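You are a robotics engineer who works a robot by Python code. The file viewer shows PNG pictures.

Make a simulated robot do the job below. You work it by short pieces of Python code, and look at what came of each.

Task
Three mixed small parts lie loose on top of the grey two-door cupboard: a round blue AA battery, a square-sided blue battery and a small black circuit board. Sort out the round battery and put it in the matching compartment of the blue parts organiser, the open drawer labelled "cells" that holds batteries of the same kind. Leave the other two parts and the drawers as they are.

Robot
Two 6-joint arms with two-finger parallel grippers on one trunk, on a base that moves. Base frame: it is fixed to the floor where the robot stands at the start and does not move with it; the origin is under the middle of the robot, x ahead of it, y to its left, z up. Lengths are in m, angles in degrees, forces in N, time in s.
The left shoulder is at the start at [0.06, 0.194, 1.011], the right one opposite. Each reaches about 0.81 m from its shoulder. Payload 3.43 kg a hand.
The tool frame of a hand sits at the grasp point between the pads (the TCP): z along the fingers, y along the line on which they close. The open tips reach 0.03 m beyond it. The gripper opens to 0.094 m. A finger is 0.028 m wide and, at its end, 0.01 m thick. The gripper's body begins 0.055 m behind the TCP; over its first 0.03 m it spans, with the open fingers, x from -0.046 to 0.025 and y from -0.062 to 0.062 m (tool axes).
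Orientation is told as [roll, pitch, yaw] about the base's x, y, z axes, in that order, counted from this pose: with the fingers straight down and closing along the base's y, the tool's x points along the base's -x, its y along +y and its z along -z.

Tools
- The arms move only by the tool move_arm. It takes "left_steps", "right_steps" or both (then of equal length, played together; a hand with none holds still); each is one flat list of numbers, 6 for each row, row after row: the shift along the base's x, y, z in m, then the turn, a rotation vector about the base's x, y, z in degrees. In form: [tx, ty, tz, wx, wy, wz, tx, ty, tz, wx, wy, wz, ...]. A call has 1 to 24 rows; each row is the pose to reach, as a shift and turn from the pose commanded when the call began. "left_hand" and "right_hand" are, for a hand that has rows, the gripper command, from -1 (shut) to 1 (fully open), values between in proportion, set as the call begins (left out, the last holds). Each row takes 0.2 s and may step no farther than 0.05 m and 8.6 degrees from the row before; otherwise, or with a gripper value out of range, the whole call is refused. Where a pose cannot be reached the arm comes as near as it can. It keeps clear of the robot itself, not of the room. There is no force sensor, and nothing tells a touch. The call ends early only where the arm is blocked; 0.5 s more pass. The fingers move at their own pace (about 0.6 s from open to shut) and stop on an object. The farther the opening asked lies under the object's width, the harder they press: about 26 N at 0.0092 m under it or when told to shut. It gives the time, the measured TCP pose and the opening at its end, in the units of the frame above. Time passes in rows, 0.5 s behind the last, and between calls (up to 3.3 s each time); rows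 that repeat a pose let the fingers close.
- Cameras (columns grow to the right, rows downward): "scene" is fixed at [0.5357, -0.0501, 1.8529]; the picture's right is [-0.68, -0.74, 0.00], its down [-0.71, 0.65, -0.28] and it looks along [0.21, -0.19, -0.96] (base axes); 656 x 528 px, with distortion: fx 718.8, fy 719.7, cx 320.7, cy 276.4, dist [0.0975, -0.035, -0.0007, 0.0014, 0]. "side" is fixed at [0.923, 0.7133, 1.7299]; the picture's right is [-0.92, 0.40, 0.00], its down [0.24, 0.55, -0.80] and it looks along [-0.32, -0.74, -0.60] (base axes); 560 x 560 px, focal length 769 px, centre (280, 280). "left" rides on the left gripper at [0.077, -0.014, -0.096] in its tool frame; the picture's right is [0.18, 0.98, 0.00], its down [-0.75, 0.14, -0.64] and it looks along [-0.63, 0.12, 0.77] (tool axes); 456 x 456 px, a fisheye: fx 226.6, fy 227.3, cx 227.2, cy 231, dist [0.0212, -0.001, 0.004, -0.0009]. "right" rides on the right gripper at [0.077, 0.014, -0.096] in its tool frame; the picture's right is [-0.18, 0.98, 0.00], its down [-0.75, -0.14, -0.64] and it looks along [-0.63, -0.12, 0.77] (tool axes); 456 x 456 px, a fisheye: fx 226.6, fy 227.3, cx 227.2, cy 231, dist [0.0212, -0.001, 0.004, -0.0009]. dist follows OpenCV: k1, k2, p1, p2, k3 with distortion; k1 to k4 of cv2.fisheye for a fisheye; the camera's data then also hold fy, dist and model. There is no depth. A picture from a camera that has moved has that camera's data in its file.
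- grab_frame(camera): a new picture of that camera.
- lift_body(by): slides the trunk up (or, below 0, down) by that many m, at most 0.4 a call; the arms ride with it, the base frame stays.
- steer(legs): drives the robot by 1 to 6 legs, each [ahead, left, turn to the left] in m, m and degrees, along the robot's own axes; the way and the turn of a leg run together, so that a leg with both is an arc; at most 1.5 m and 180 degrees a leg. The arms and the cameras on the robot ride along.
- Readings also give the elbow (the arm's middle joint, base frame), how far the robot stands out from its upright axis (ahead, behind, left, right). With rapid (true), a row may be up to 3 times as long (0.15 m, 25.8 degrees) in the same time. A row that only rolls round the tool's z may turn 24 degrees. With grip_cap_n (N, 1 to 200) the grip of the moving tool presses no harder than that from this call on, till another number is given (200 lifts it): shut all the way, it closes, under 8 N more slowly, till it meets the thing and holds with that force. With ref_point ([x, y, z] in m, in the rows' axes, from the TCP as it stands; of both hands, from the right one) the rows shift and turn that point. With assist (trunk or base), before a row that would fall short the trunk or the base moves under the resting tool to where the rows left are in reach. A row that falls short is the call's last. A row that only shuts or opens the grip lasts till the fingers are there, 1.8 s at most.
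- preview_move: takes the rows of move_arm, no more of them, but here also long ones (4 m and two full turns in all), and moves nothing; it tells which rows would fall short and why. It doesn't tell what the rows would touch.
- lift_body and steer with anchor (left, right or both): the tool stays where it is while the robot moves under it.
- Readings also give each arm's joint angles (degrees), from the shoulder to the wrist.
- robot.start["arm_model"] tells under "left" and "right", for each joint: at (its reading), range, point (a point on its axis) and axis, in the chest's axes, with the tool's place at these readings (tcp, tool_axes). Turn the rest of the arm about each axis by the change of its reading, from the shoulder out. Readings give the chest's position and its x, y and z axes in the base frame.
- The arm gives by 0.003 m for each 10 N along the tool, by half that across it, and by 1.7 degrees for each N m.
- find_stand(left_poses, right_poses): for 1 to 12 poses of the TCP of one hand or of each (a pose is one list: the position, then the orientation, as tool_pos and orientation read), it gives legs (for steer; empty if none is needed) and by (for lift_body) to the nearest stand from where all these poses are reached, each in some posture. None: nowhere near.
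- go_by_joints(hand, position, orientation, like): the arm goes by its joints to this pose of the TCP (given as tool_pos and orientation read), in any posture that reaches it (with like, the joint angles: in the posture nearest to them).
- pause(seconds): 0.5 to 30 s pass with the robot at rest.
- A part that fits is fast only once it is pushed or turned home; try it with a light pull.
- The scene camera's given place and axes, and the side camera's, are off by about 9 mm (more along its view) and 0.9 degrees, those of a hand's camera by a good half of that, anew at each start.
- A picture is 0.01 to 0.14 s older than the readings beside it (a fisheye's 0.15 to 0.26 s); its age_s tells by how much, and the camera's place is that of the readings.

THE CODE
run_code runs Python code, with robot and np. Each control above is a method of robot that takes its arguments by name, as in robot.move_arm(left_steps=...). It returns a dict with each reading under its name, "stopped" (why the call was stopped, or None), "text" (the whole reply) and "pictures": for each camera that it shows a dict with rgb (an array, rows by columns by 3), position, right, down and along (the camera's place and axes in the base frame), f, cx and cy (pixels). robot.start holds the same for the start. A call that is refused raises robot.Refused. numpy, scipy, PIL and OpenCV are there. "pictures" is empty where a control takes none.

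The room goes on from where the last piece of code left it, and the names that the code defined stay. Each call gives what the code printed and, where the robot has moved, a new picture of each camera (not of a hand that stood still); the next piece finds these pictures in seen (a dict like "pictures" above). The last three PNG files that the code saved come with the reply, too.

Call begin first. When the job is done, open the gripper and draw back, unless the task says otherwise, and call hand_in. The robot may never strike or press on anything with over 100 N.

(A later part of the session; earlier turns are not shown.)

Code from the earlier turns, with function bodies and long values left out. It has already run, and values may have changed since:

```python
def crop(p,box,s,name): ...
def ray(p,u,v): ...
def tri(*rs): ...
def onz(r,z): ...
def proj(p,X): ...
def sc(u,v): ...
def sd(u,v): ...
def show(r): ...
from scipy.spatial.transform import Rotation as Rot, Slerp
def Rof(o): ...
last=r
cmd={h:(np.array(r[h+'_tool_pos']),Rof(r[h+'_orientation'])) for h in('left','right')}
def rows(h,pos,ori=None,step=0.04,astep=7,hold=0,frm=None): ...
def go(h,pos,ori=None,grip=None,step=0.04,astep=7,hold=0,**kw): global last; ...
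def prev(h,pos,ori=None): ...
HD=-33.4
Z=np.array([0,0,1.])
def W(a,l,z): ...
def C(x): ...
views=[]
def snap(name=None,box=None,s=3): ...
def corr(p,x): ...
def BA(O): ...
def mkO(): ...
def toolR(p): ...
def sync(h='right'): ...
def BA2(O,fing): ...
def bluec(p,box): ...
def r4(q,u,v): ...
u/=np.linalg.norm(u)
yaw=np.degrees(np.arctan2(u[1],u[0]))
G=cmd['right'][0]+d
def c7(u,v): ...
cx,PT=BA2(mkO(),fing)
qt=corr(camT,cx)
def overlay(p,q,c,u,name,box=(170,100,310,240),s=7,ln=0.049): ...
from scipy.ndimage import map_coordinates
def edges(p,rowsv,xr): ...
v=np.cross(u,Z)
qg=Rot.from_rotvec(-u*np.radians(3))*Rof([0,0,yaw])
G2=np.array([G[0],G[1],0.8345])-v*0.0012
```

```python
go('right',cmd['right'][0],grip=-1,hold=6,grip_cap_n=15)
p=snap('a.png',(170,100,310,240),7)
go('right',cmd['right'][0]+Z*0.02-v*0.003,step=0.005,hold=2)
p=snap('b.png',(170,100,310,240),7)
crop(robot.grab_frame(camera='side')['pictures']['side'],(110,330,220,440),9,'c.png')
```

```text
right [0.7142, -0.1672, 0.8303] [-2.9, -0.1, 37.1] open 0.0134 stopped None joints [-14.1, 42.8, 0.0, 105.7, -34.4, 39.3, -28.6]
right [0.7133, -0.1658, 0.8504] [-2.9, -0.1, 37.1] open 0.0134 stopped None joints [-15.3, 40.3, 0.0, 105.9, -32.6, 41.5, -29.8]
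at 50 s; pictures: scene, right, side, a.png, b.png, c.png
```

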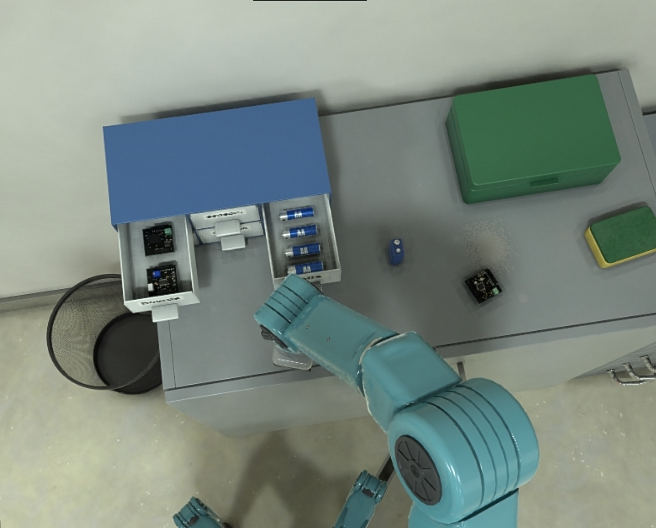

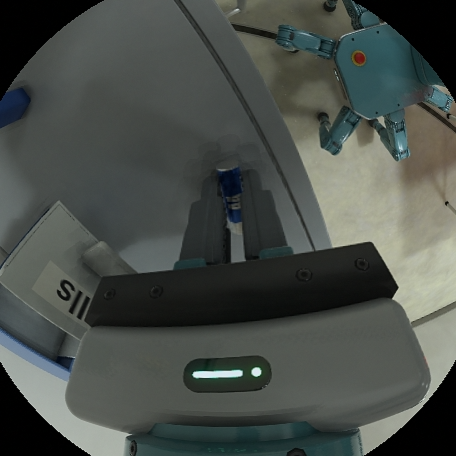

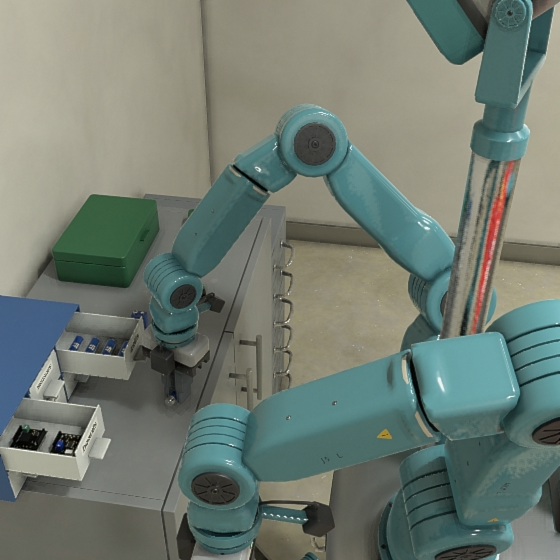

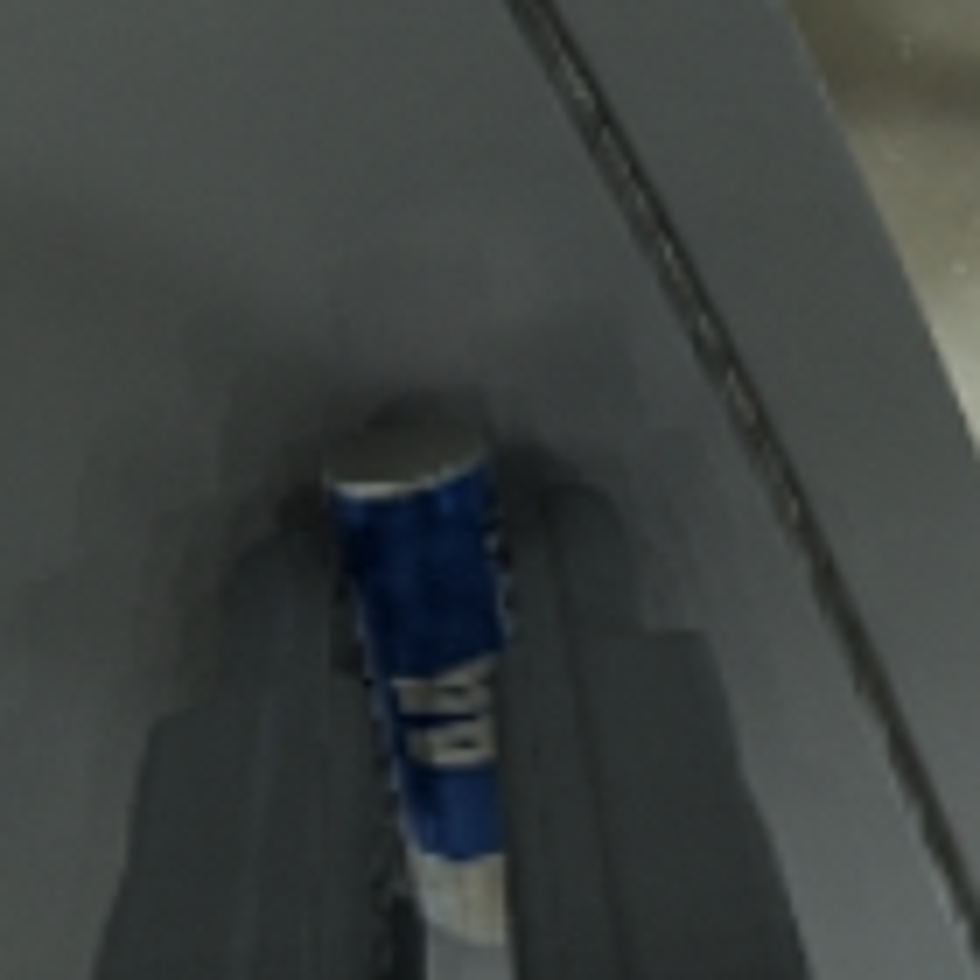

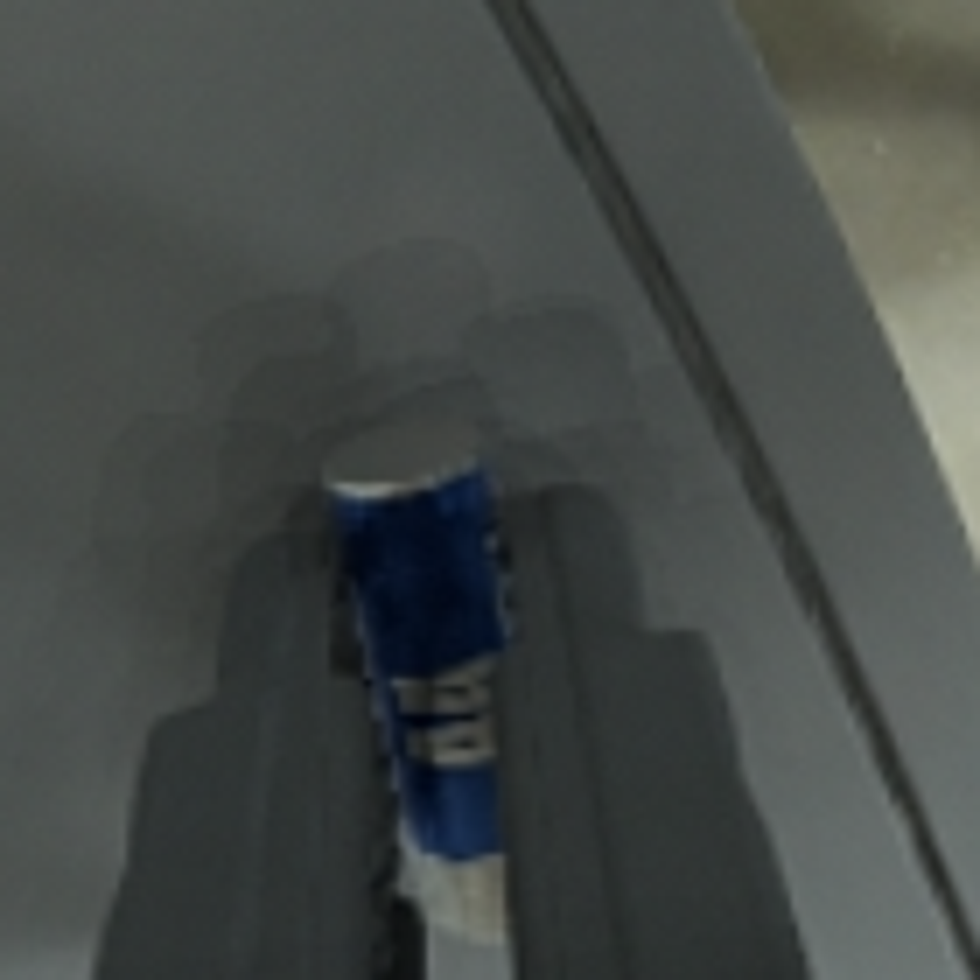

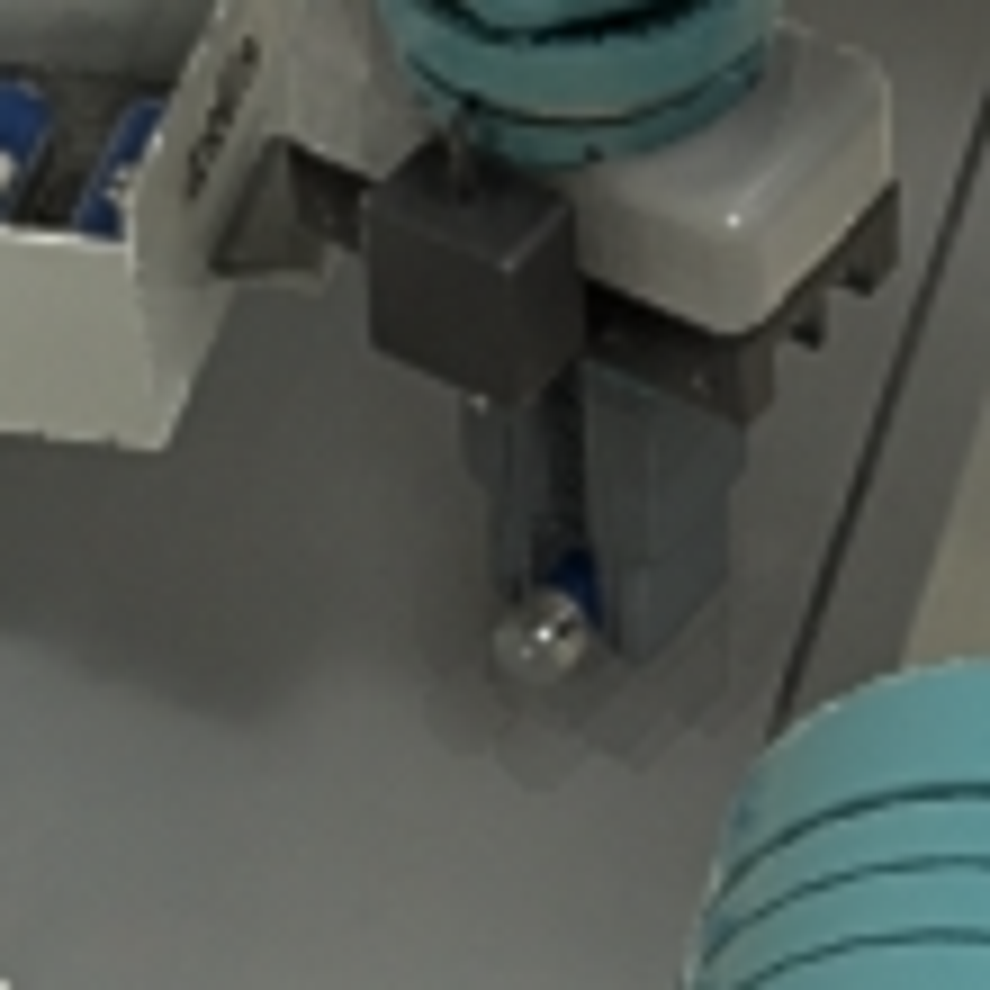

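```python
c=cmd['right'][0]
go('right',[c[0],c[1],0.985],step=0.02)
sync()
go('right',W(0.823,0.231,0.985),[0,0,HD+90],step=0.02,astep=4,hold=2)
p=snap('a.png',(130,60,330,260),5)
crop(robot.grab_frame(camera='side')['pictures']['side'],(40,270,170,400),8,'b.png')
print(C(np.array(last['right_tool_pos'])),len(views))
```

```text
right [0.7111, -0.1658, 0.9837] [-2.9, -0.1, 37.1] open 0.0134 stopped None joints [-21.2, 28.2, 0.0, 96.6, -23.3, 62.4, -37.8]
right [0.8135, -0.2617, 0.9864] [-0.1, -0.2, 56.4] open 0.0134 stopped None joints [-13.3, 55.8, 0.0, 42.7, -19.4, 86.5, -74.6]
[0.8232 0.2293 0.9864] 18
at 54 s; pictures: scene, right, side, a.png, b.png
```

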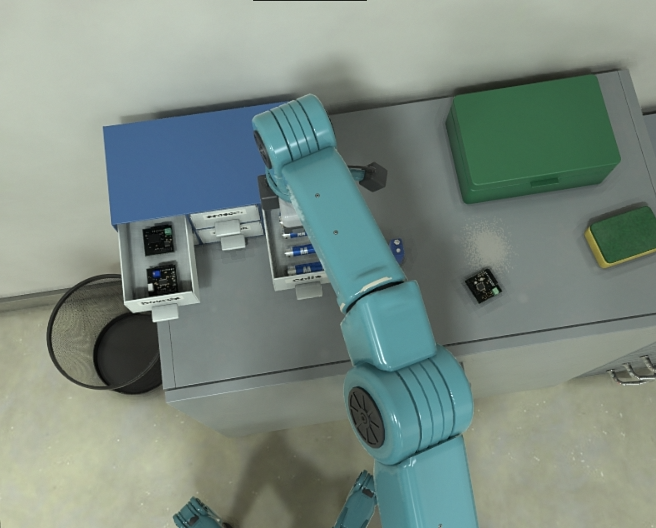

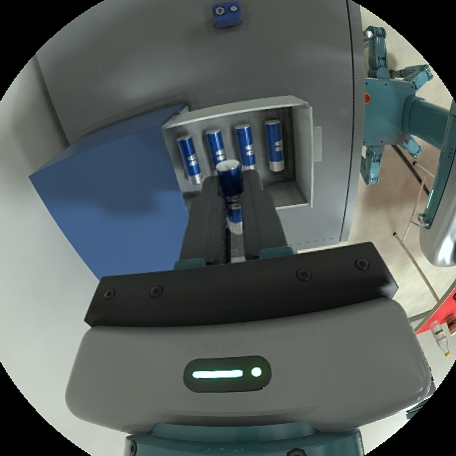

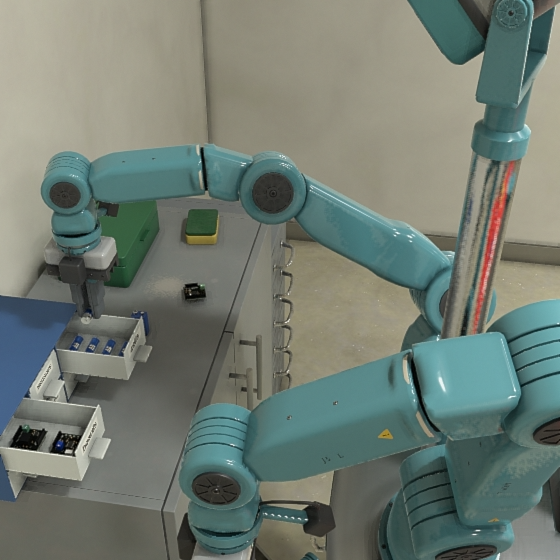

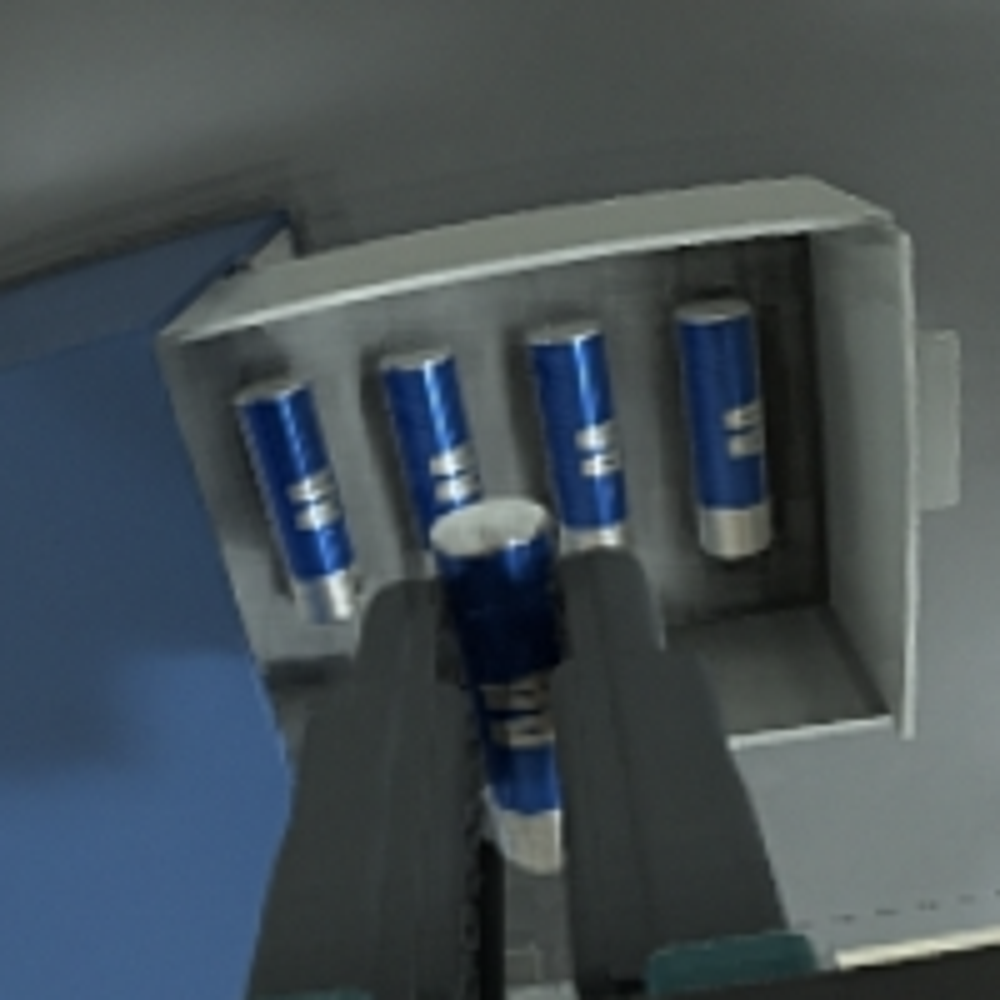

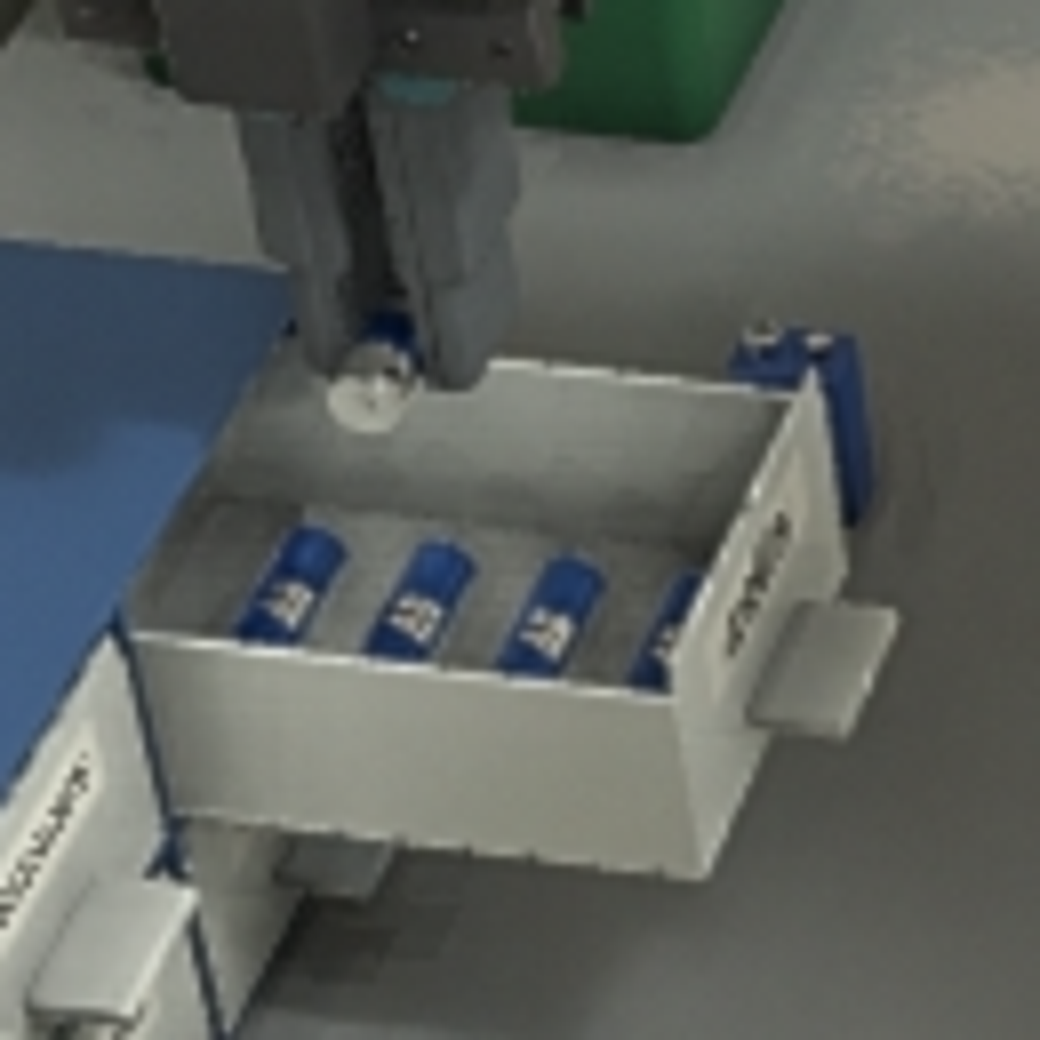

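```python
def r5(u,v): return ray(qt,130+u/5-.5,60+v/5-.5)
print('held',onz(r5(492,528),0.024))
for zt in(0.105,0.111,0.117):
    print(zt,[onz(r5(*uv),zt)[:2] for uv in[(273,395),(416,361),(565,334),(713,313)]], onz(r5(326,612),zt)[:2],onz(r5(735,545),zt)[:2])
go('right',W(0.823,0.231,0.94),step=0.01,hold=2)
p=snap('a.png',(130,60,330,260),5)
crop(robot.grab_frame(camera='side')['pictures']['side'],(40,270,170,400),8,'b.png')
print(C(np.array(last['right_tool_pos'])))
```

```text
held [0.0216 0.0001 0.024 ]
0.105 [array([ 0.0227, -0.0408]), array([ 0.0234, -0.0135]), array([0.0235, 0.0138]), array([0.0235, 0.0409])] [-0.0239 -0.0426] [-0.0236  0.0407]
0.111 [array([ 0.0212, -0.0423]), array([ 0.0219, -0.0142]), array([0.022, 0.014]), array([0.0221, 0.0418])] [-0.0267 -0.0441] [-0.0265  0.0416]
0.117 [array([ 0.0197, -0.0438]), array([ 0.0204, -0.0149]), array([0.0206, 0.0141]), array([0.0206, 0.0427])] [-0.0295 -0.0456] [-0.0293  0.0425]
right [0.8149, -0.2606, 0.9415] [0.1, 0.0, 56.8] open 0.0134 stopped None joints [-12.0, 56.1, 0.0, 50.7, -19.9, 78.2, -73.4]
[0.8238 0.231  0.9415]
at 56 s; pictures: scene, right, side, a.png, b.png
```

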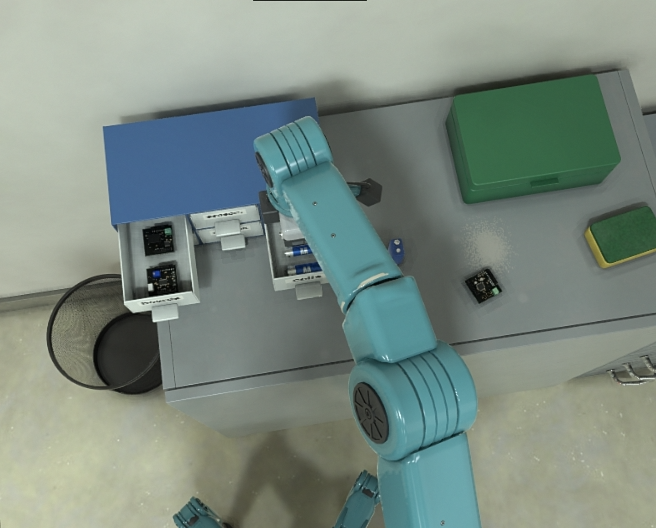

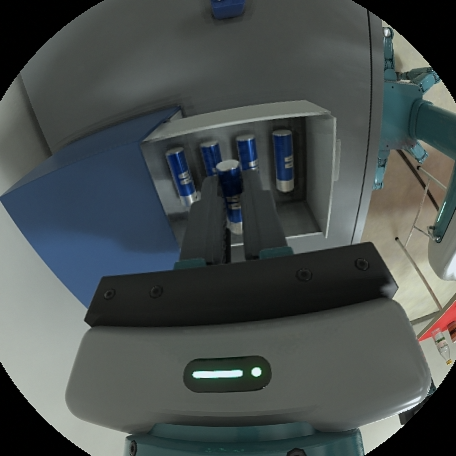

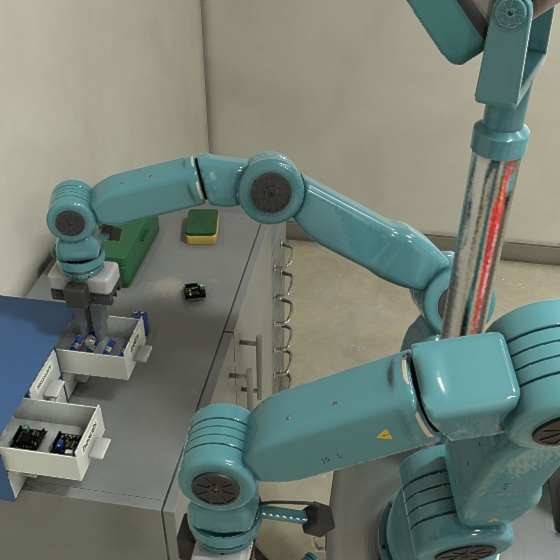

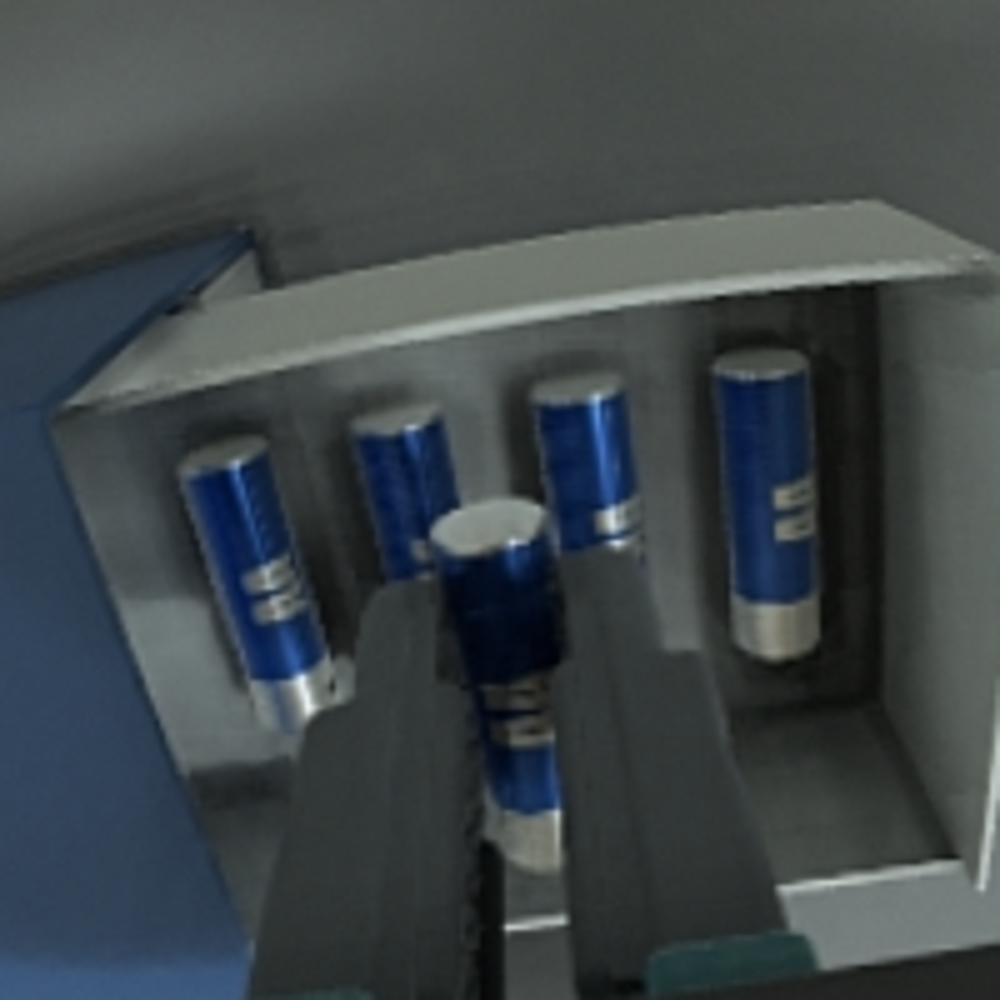

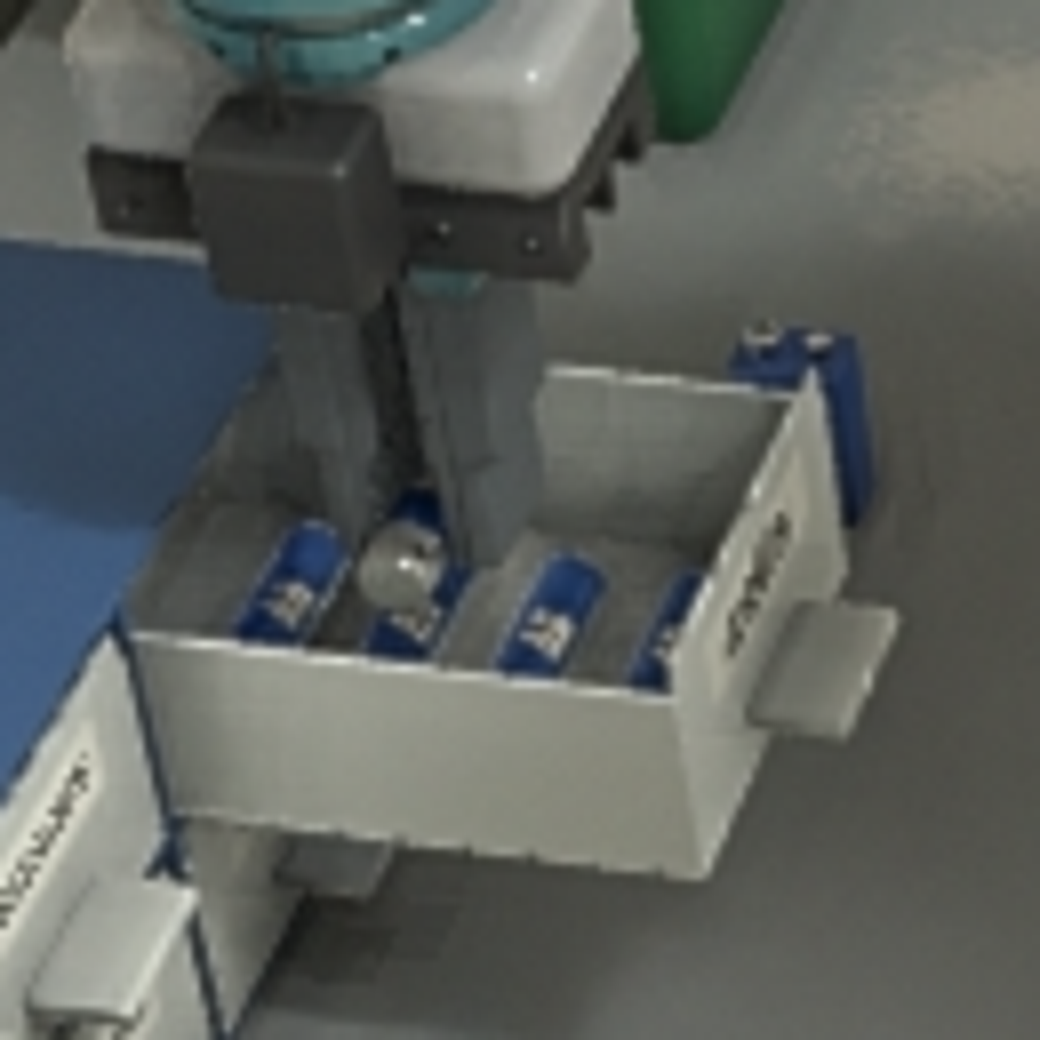

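```python
a=[(273,395),(416,361),(565,334),(713,313)];b=[(223,456),(397,419),(578,389),(761,364)]
for zt in(0.060,0.063,0.066,0.069):
    pa=np.array([onz(r5(*uv),zt+0.045)[:2] for uv in a]);pb=np.array([onz(r5(*uv),zt)[:2] for uv in b])
    print(zt,pa[3,1]-pa[0,1],pb[3,1]-pb[0,1],pb.ravel())
go('right',W(0.823,0.231,0.922),step=0.005,hold=2)
p=snap('a.png',(130,60,330,260),5)
crop(robot.grab_frame(camera='side')['pictures']['side'],(40,270,170,400),8,'b.png')
print(C(np.array(last['right_tool_pos'])))
```

```text
0.06 0.08172582022288827 0.07993948661958677 [ 0.0264 -0.0397  0.0263 -0.013   0.026   0.0135  0.0261  0.0402]
0.063 0.08291837588889407 0.0814328456915823 [ 0.0255 -0.0406  0.0254 -0.0134  0.0252  0.0135  0.0252  0.0408]
0.066 0.08411093155489989 0.08292620476357783 [ 0.0246 -0.0416  0.0246 -0.0138  0.0243  0.0136  0.0243  0.0414]
0.069 0.08530348722090571 0.08441956383557335 [ 0.0237 -0.0425  0.0237 -0.0143  0.0234  0.0137  0.0234  0.0419]
right [0.8152, -0.2601, 0.9239] [0.0, -0.1, 56.8] open 0.0134 stopped None joints [-11.4, 56.7, 0.0, 52.9, -20.2, 75.3, -73.0]
[0.8237 0.2316 0.9239]
at 57 s; pictures: scene, right, side, a.png, b.png
```

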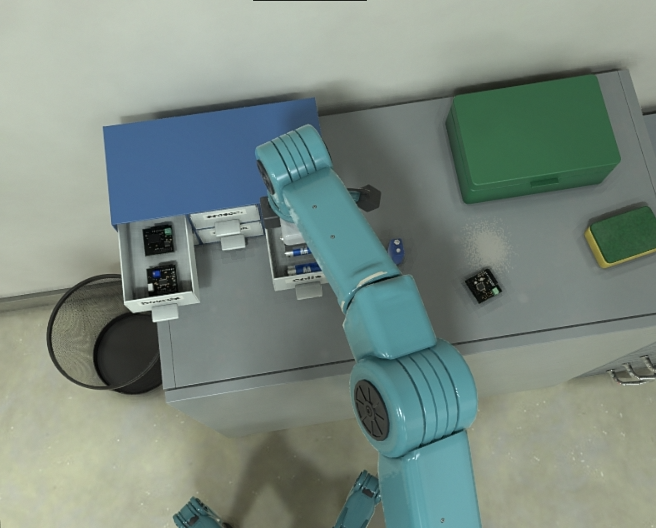

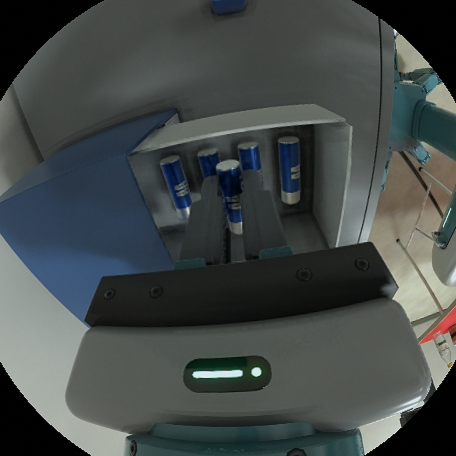

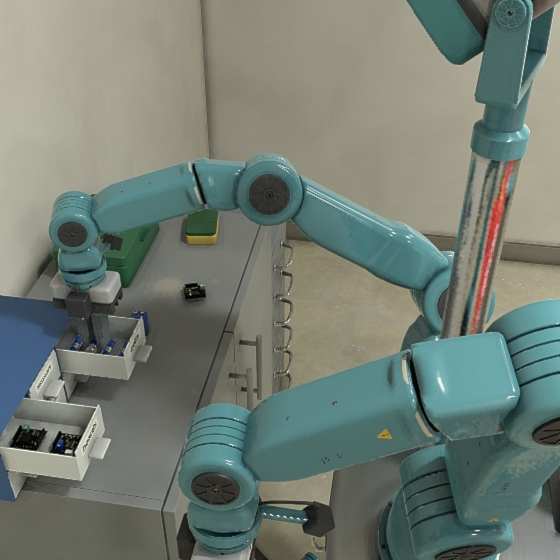

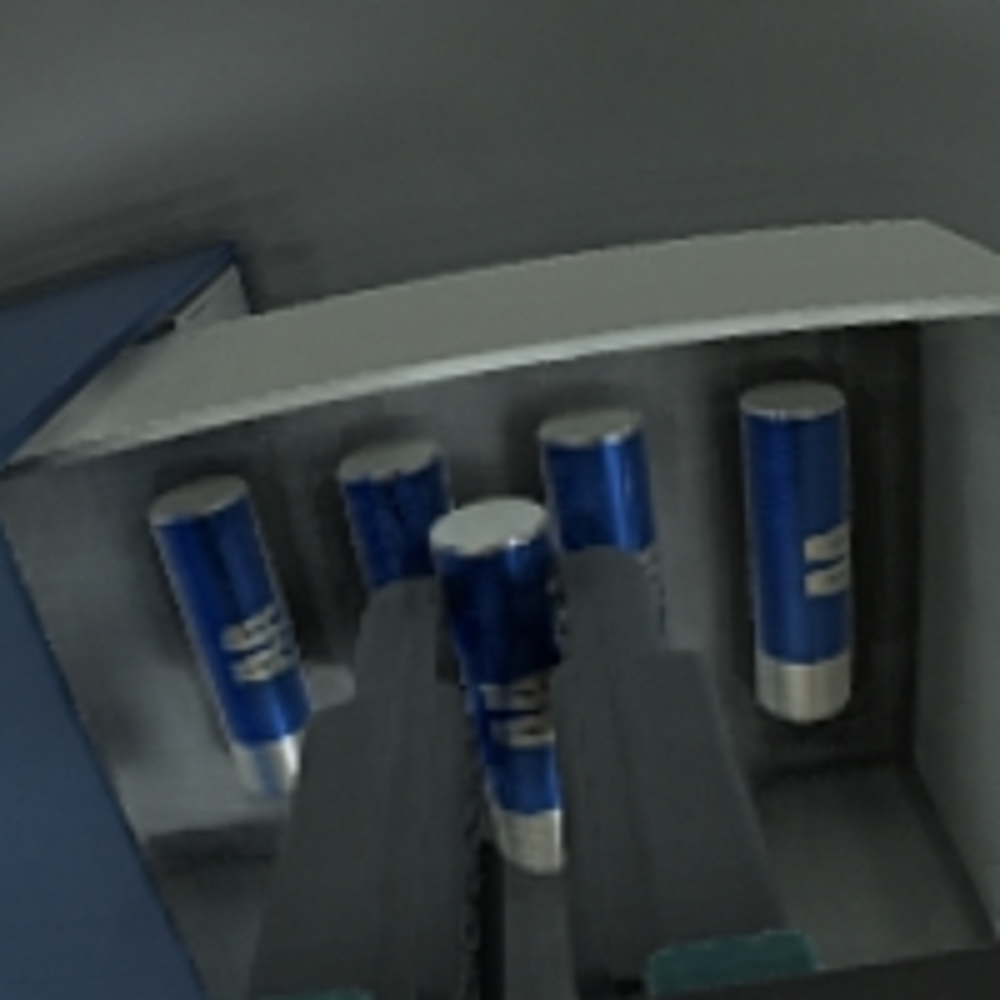

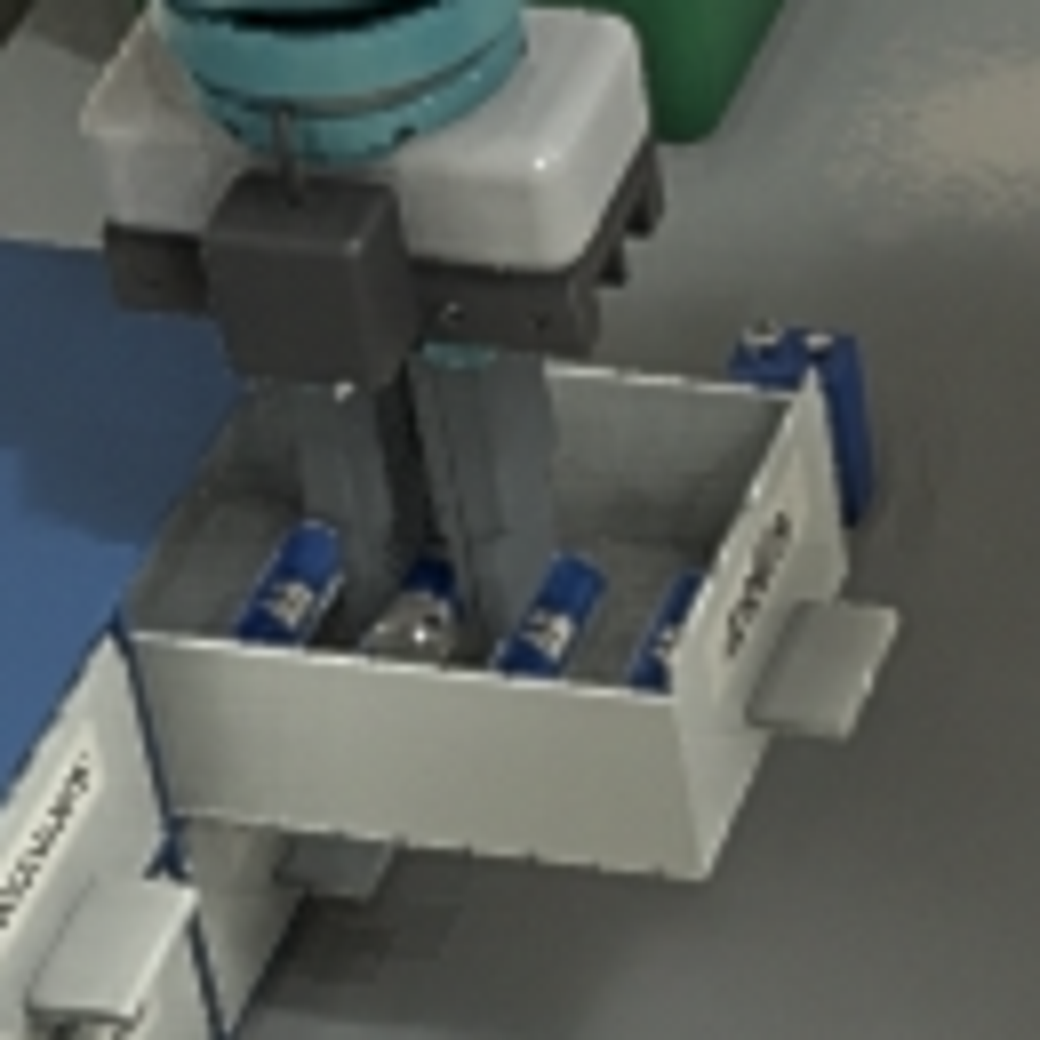

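```python
go('right',W(0.823,0.230,0.913),step=0.003,hold=2)
p=snap('a.png',(130,60,330,260),5)
print(C(np.array(last['right_tool_pos'])))
```

```text
right [0.8155, -0.2614, 0.9147] [0.0, -0.1, 56.8] open 0.0134 stopped None joints [-11.1, 57.0, 0.0, 54.1, -20.4, 73.9, -72.8]
[0.8247 0.2307 0.9147]
at 58 s; pictures: scene, right, side, a.png
```

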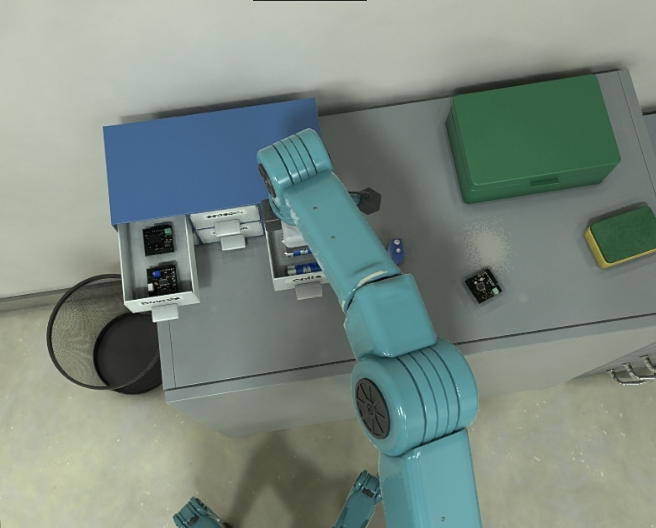

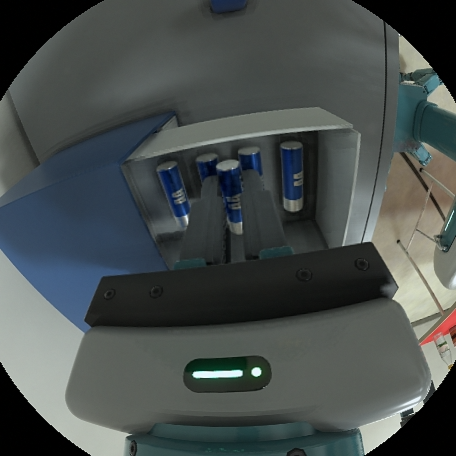

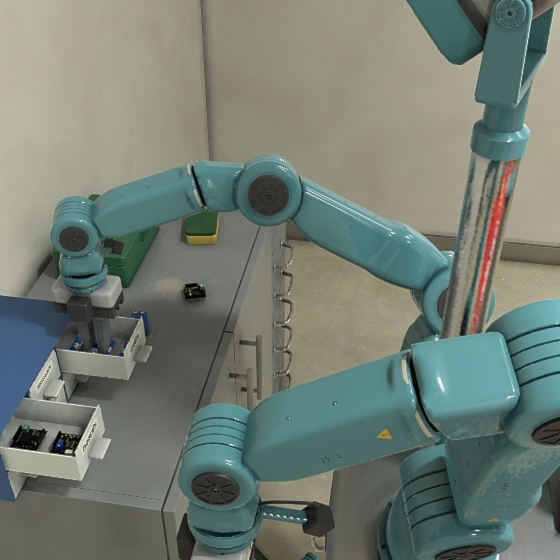

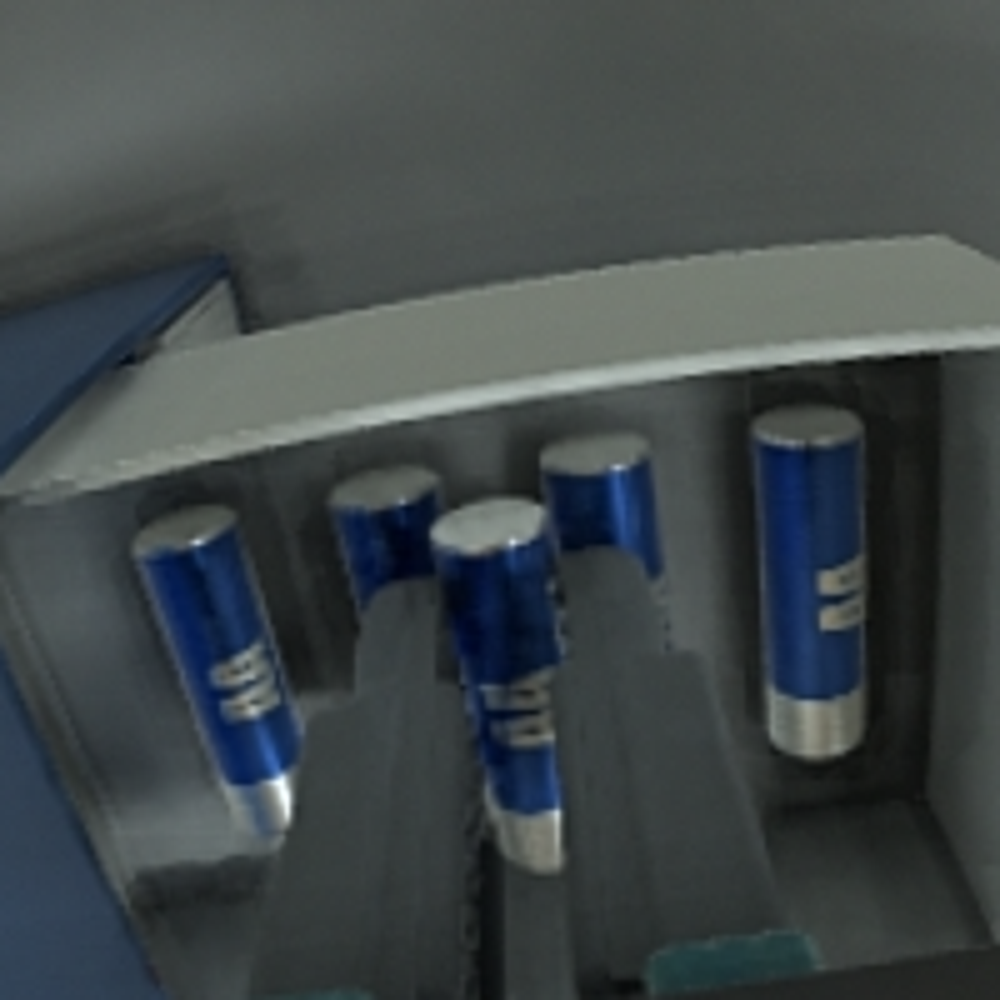

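```python
go('right',cmd['right'][0],grip=-0.55,hold=5)
p=snap('a.png',(130,60,330,260),5)
```

```text
right [0.8153, -0.2615, 0.9148] [0.0, -0.1, 56.8] open 0.0211 stopped None joints [-11.0, 56.9, 0.0, 54.2, -20.4, 73.9, -72.8]
at 60 s; pictures: scene, right, side, a.png
```

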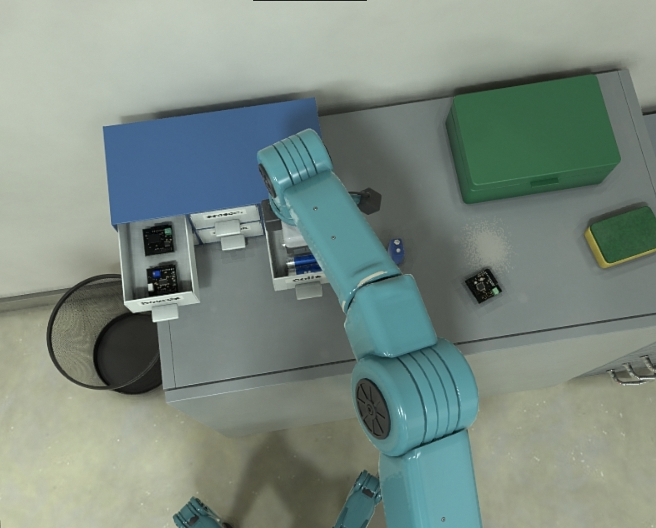

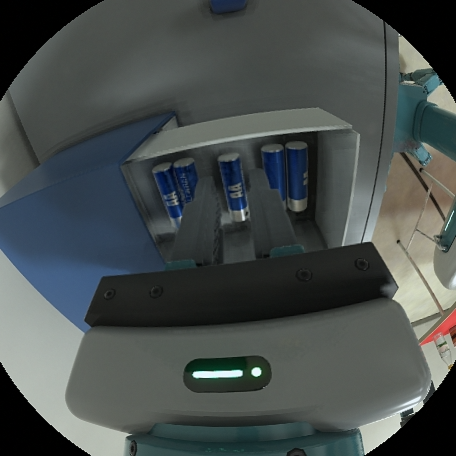

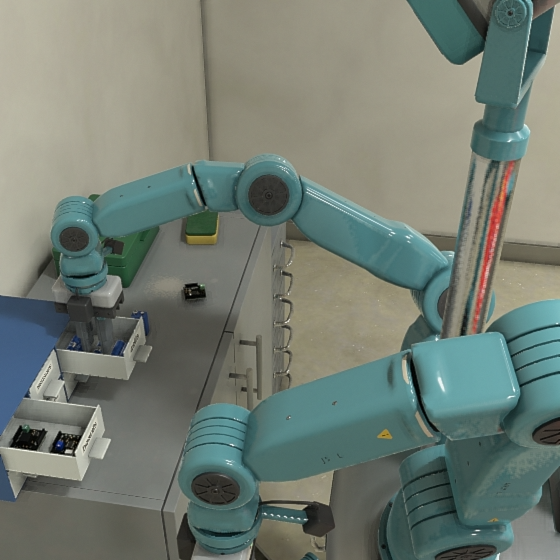

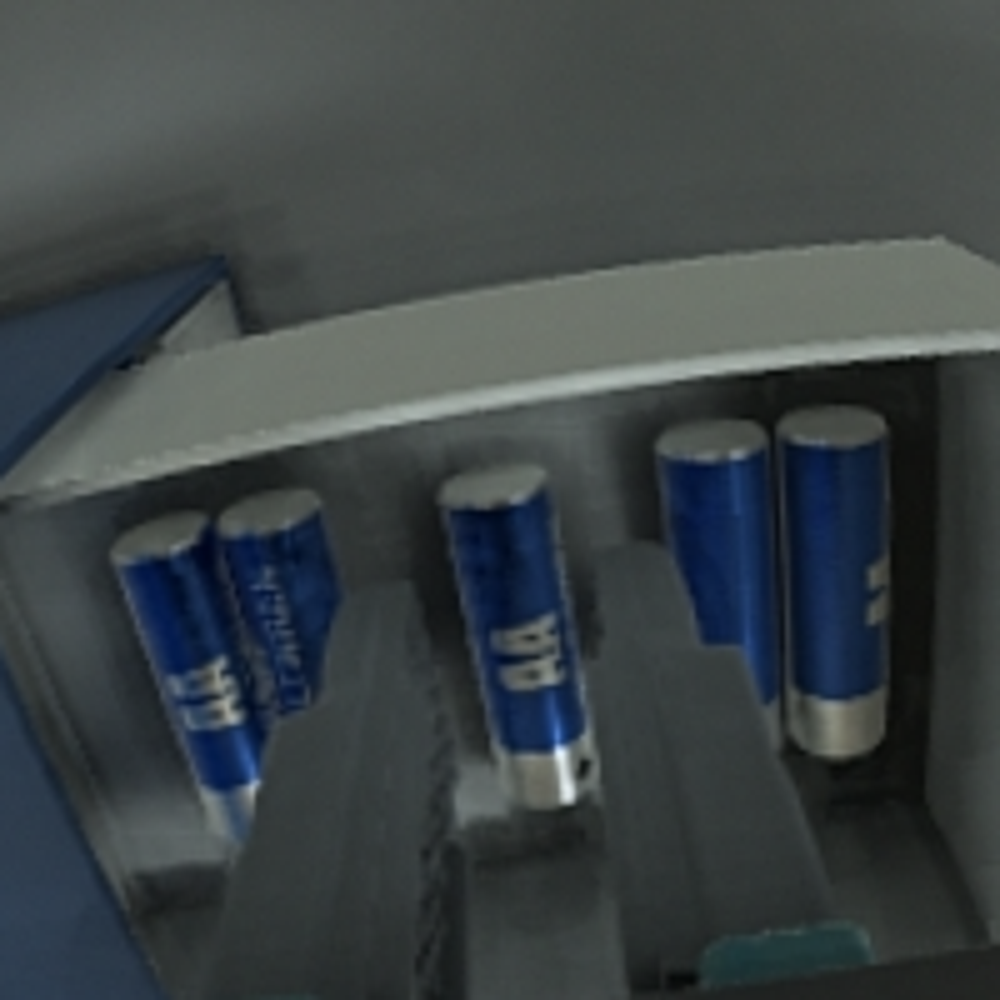

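```python
go('right',W(0.823,0.231,0.985),step=0.01,hold=2)
go('right',W(0.823,0.275,0.985),grip=1,step=0.02,hold=4)
p=snap('a.png',(150,50,320,220),6)
crop(robot.grab_frame(camera='side')['pictures']['side'],(40,270,170,400),8,'b.png')
print(len(views))
```

```text
right [0.8153, -0.2616, 0.9866] [0.0, -0.1, 56.8] open 0.0211 stopped None joints [-13.6, 56.0, 0.0, 42.2, -19.4, 86.8, -75.0]
right [0.8395, -0.2237, 0.9868] [0.0, -0.1, 56.8] open 0.0939 stopped None joints [-17.6, 60.6, 0.0, 36.2, -19.0, 89.5, -71.7]
23
at 64 s; pictures: scene, right, side, a.png, b.png
```

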